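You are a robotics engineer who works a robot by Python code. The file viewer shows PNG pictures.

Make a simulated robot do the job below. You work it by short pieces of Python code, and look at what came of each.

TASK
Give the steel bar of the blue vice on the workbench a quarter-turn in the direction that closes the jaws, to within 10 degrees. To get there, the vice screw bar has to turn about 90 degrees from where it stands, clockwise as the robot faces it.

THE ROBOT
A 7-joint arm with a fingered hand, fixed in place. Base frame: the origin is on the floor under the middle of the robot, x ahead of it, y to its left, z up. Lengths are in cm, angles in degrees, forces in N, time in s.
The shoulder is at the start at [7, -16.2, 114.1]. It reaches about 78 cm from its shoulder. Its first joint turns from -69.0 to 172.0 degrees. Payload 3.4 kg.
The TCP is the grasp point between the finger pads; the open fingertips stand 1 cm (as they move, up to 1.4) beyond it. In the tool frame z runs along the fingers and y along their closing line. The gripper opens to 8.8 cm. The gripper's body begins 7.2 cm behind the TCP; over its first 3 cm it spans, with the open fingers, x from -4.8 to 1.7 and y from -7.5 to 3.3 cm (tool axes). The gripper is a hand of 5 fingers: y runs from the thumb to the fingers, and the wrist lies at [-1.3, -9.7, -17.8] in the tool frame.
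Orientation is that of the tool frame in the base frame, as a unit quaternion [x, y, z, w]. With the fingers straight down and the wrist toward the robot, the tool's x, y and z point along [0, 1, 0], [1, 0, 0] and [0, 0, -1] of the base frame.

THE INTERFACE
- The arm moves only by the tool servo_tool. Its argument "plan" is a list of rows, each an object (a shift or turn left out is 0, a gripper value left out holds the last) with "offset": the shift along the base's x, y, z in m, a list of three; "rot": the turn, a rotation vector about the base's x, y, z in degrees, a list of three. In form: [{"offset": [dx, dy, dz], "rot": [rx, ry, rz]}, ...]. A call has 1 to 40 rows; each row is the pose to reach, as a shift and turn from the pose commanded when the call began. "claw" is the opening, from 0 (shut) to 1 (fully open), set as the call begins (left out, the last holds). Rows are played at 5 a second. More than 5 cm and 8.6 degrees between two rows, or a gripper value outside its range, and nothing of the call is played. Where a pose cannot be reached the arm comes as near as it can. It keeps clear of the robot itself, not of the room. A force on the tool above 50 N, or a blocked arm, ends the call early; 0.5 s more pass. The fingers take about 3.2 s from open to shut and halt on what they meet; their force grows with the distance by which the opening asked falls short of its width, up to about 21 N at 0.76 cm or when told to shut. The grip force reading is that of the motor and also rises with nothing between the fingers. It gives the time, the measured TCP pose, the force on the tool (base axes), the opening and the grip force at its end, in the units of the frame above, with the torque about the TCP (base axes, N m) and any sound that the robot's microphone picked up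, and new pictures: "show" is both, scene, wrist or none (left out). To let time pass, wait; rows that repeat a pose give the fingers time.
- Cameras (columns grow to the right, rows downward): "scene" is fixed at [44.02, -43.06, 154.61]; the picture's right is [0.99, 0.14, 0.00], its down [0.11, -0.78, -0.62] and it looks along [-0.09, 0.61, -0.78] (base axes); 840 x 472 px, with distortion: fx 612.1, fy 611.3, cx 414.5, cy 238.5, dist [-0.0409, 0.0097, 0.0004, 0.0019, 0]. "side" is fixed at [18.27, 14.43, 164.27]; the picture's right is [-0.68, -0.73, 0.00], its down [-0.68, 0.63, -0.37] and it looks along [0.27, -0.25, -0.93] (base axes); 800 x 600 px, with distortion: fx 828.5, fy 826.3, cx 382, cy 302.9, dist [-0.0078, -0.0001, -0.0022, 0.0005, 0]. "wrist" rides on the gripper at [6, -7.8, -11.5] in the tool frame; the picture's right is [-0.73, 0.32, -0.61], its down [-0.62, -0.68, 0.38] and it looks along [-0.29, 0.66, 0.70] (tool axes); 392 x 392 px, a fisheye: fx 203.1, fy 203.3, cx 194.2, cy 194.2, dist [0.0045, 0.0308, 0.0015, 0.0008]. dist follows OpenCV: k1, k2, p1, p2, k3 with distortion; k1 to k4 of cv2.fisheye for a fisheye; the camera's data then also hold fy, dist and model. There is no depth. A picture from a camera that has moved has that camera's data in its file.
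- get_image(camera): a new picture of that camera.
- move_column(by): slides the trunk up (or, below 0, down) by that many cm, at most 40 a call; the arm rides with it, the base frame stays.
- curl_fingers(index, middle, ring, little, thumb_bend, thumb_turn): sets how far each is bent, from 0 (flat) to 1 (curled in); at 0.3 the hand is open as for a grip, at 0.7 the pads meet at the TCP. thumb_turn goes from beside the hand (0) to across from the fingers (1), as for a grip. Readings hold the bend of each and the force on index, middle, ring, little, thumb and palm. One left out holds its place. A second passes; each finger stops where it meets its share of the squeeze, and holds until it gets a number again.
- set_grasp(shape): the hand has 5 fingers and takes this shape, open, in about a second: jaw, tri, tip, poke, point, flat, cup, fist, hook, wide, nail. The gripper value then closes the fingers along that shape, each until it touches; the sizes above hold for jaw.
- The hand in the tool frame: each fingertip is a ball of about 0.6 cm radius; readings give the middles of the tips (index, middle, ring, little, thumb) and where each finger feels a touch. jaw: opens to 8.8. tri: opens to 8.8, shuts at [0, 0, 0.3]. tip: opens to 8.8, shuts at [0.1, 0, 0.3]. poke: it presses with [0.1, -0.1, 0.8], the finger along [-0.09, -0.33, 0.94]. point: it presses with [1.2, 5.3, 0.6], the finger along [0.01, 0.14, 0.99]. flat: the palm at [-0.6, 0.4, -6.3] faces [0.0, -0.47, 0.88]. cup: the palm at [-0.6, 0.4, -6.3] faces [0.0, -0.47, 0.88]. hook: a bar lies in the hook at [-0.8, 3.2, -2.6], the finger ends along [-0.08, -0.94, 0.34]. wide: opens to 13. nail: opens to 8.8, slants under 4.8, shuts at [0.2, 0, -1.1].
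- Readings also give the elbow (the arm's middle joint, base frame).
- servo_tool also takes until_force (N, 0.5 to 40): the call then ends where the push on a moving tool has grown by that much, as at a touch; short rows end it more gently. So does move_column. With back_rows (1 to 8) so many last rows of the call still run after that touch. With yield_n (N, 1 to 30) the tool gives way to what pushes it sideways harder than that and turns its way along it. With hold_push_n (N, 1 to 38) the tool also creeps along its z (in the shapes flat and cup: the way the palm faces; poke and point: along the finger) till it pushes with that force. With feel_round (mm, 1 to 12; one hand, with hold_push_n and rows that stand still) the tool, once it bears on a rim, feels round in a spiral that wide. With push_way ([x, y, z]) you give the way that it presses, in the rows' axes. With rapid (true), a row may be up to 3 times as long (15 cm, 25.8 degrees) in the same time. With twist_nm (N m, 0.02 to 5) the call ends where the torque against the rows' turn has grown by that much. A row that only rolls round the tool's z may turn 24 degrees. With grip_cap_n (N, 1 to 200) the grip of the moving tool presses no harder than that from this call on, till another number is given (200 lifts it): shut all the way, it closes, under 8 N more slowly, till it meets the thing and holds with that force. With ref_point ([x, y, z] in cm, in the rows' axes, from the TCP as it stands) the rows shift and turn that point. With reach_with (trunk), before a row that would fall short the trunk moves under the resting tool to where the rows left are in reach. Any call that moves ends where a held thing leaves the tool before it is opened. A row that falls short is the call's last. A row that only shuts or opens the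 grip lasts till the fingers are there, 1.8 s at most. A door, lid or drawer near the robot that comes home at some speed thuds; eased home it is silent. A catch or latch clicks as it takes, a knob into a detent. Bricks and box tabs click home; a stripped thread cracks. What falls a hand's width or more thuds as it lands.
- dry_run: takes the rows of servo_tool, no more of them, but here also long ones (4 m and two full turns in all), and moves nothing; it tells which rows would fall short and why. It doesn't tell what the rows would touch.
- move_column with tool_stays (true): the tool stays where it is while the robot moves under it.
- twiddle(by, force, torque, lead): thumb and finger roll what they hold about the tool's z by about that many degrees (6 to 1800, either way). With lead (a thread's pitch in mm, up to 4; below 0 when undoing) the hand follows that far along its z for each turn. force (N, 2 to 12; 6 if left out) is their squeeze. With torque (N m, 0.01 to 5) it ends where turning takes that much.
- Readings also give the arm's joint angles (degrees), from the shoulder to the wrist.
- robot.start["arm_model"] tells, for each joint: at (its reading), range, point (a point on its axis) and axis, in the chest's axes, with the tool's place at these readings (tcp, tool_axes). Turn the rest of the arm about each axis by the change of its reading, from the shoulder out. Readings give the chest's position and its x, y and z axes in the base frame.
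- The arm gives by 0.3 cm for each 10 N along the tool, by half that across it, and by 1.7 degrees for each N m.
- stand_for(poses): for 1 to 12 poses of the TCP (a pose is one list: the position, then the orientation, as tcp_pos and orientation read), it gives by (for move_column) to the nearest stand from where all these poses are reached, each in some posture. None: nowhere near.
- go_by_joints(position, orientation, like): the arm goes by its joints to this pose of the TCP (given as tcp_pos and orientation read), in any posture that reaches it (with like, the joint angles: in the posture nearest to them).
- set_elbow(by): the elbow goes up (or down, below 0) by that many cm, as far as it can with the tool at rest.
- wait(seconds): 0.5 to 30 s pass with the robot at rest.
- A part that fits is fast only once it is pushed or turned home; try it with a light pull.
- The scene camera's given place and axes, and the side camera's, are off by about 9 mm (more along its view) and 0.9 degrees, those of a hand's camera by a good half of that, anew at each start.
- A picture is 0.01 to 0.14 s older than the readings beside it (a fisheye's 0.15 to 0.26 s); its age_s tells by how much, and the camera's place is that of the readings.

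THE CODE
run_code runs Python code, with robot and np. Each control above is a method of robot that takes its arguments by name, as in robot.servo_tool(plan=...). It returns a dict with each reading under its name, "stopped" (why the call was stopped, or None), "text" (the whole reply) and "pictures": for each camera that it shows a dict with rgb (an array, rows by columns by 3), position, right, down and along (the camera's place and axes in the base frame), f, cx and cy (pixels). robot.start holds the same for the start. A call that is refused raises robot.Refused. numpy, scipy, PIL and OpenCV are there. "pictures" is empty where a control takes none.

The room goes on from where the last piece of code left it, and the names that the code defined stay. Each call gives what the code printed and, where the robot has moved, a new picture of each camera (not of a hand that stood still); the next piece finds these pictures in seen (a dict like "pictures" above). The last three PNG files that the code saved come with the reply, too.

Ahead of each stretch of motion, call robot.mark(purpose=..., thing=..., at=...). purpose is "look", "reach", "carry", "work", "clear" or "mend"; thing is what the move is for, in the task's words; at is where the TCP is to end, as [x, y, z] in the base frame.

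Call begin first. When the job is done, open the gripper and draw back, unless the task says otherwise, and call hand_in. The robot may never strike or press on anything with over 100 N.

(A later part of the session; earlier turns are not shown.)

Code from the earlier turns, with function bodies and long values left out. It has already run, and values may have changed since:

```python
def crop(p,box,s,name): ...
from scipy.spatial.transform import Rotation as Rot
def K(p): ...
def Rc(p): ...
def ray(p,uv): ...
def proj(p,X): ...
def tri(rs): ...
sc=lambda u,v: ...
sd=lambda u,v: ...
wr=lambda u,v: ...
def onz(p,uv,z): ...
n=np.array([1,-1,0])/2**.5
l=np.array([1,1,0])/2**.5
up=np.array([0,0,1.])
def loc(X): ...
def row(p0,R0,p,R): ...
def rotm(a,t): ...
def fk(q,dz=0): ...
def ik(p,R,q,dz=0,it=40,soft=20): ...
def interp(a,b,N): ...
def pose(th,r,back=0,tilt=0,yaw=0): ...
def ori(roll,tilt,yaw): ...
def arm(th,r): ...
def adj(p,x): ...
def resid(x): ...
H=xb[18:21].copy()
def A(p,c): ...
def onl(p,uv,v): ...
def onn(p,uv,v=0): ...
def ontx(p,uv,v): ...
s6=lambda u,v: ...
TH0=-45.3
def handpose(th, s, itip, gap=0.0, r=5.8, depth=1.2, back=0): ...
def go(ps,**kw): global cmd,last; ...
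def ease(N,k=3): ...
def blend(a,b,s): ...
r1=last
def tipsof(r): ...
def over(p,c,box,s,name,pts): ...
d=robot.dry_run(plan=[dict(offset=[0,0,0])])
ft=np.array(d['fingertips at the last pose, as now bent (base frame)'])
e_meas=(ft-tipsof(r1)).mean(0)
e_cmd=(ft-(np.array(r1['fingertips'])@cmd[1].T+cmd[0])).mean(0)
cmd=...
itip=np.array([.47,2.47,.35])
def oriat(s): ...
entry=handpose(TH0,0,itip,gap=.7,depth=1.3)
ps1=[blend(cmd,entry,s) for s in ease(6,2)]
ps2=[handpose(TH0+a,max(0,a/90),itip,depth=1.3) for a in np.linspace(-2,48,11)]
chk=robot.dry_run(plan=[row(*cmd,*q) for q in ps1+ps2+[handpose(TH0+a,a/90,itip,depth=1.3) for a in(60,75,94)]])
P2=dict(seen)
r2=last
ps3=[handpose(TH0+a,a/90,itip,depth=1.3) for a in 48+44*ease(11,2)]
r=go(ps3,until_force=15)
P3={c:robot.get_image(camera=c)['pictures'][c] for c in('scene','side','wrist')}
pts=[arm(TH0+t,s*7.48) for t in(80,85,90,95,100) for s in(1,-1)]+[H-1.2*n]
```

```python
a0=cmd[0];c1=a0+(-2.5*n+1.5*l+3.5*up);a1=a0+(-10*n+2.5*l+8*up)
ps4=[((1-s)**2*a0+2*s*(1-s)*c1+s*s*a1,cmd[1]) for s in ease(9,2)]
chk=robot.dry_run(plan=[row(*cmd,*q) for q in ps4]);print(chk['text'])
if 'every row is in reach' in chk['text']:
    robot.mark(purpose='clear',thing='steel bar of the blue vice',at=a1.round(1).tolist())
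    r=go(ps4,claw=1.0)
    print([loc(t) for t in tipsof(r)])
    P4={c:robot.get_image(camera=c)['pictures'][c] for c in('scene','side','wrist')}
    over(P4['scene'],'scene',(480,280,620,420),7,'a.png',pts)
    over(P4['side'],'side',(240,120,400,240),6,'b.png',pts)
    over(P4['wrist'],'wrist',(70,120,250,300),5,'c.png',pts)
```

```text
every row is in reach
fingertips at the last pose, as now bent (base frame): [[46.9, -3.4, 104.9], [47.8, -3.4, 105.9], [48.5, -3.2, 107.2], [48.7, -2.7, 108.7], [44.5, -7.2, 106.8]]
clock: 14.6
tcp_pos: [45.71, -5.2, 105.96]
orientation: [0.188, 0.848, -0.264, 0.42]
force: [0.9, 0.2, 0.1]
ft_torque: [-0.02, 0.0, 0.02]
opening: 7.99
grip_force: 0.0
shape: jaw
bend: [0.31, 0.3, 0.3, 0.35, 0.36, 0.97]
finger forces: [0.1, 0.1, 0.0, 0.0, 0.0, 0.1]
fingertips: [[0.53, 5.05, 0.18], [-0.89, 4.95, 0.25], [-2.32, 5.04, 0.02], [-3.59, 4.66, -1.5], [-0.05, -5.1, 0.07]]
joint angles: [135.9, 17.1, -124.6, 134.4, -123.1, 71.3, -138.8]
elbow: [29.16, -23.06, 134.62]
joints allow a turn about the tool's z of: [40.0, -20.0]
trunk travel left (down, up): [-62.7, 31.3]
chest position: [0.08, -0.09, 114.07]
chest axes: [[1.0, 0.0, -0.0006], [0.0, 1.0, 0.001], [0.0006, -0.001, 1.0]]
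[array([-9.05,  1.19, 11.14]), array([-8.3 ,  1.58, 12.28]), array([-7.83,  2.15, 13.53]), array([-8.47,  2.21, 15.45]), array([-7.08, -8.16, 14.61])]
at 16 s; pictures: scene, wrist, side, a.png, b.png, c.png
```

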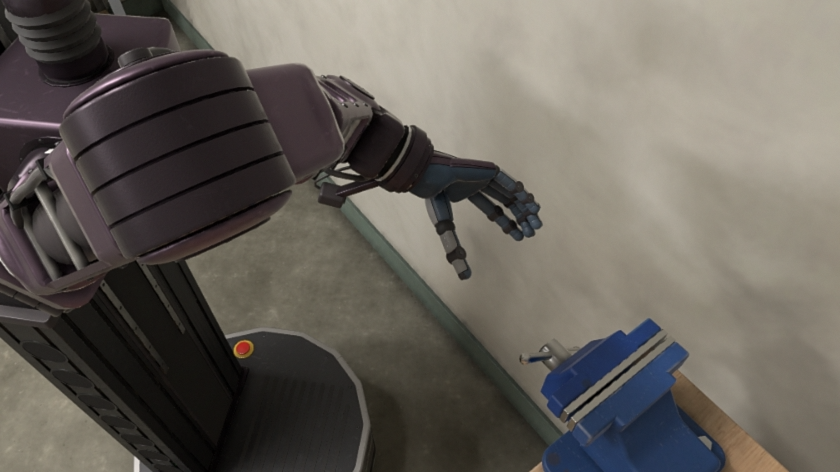

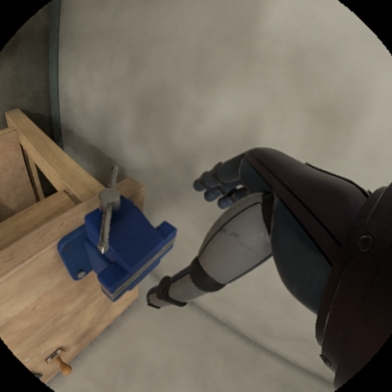

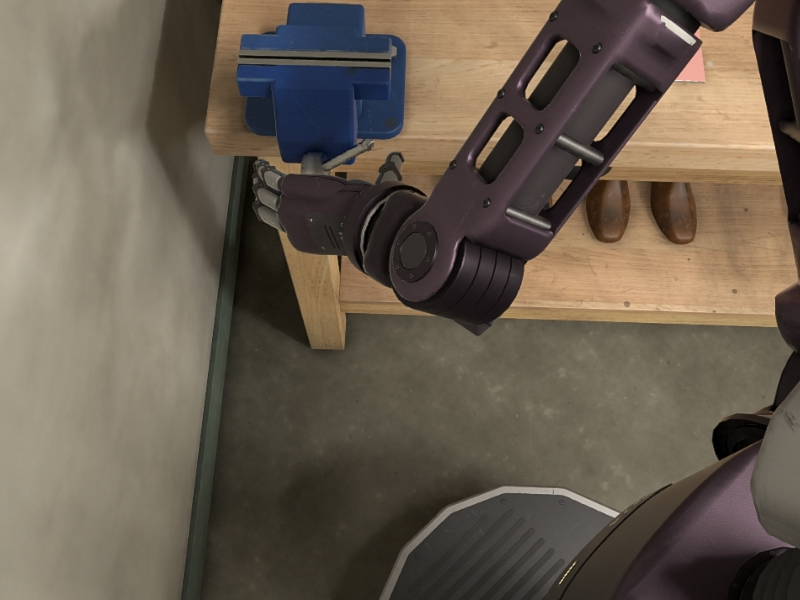

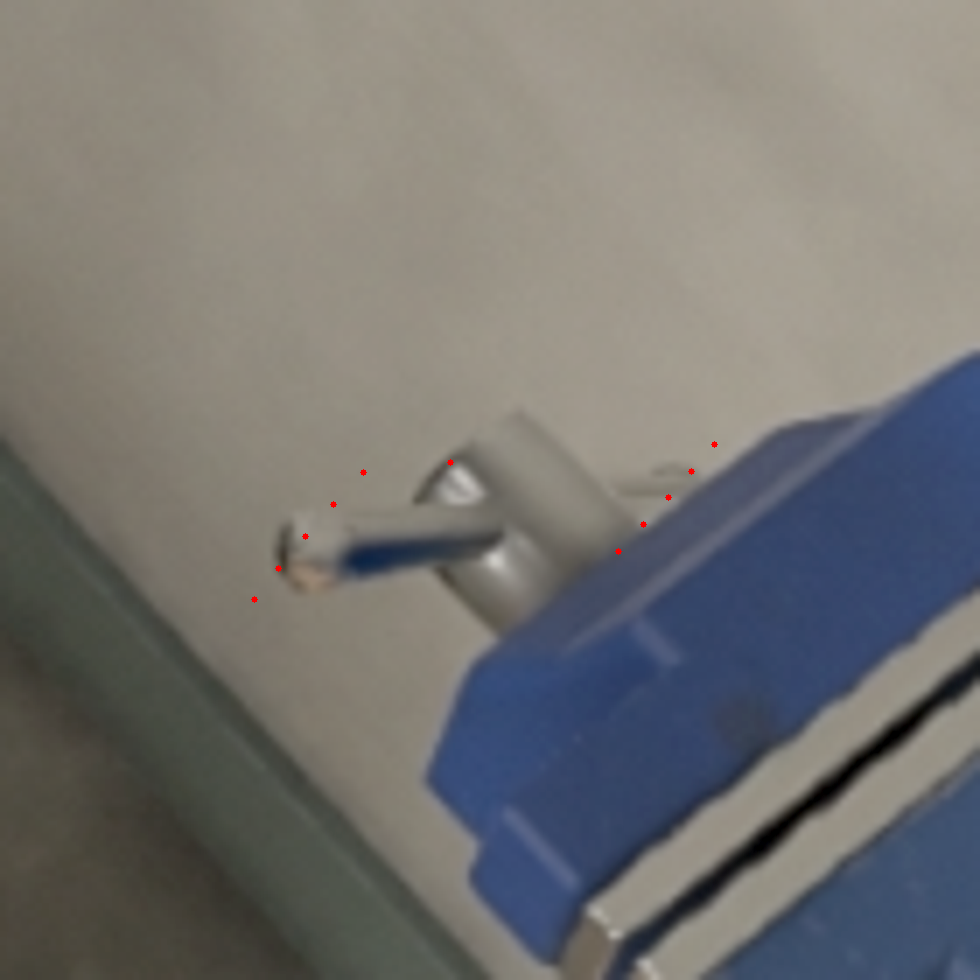

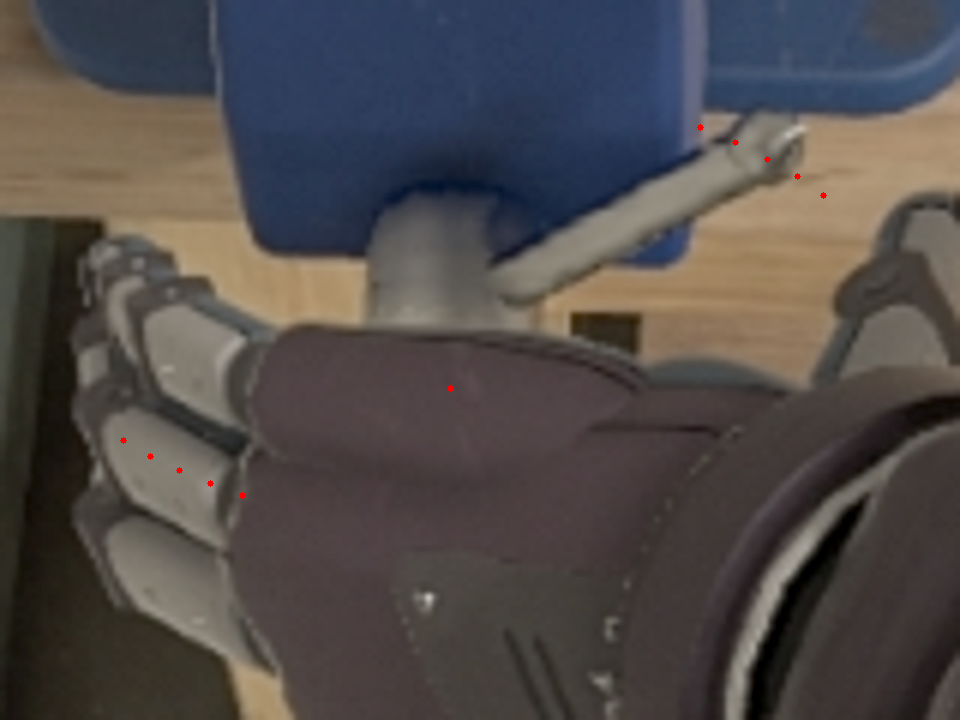

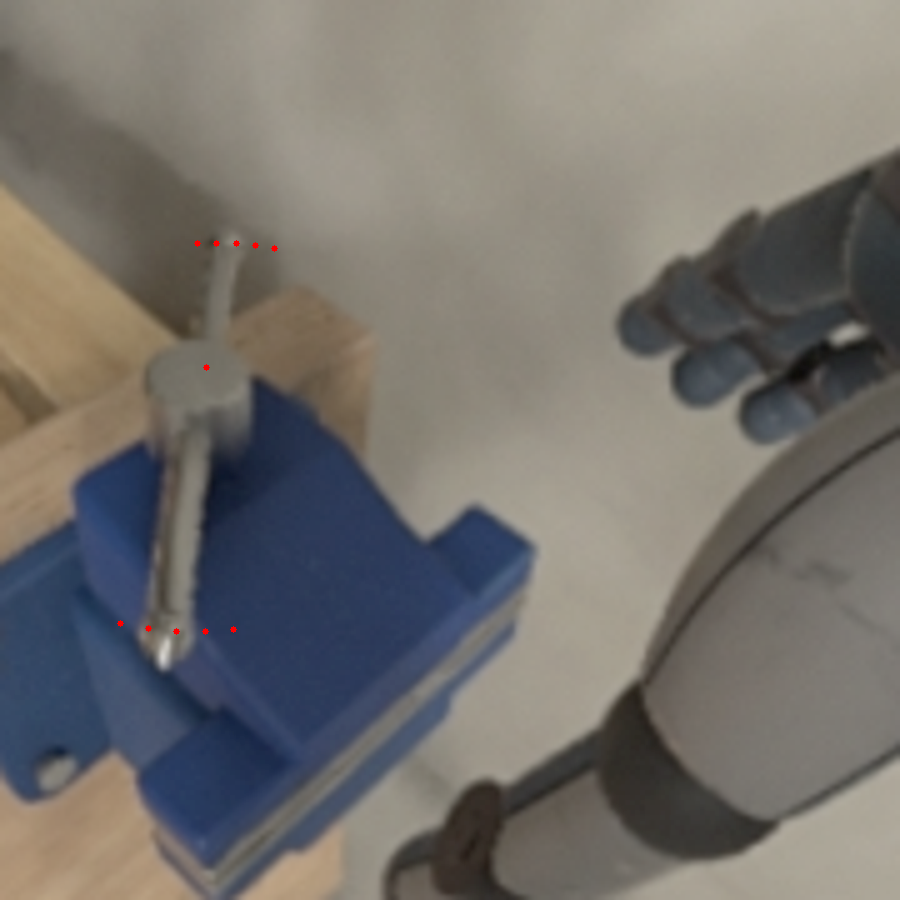

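Request:
hand_in()

```text
Handed in.
```

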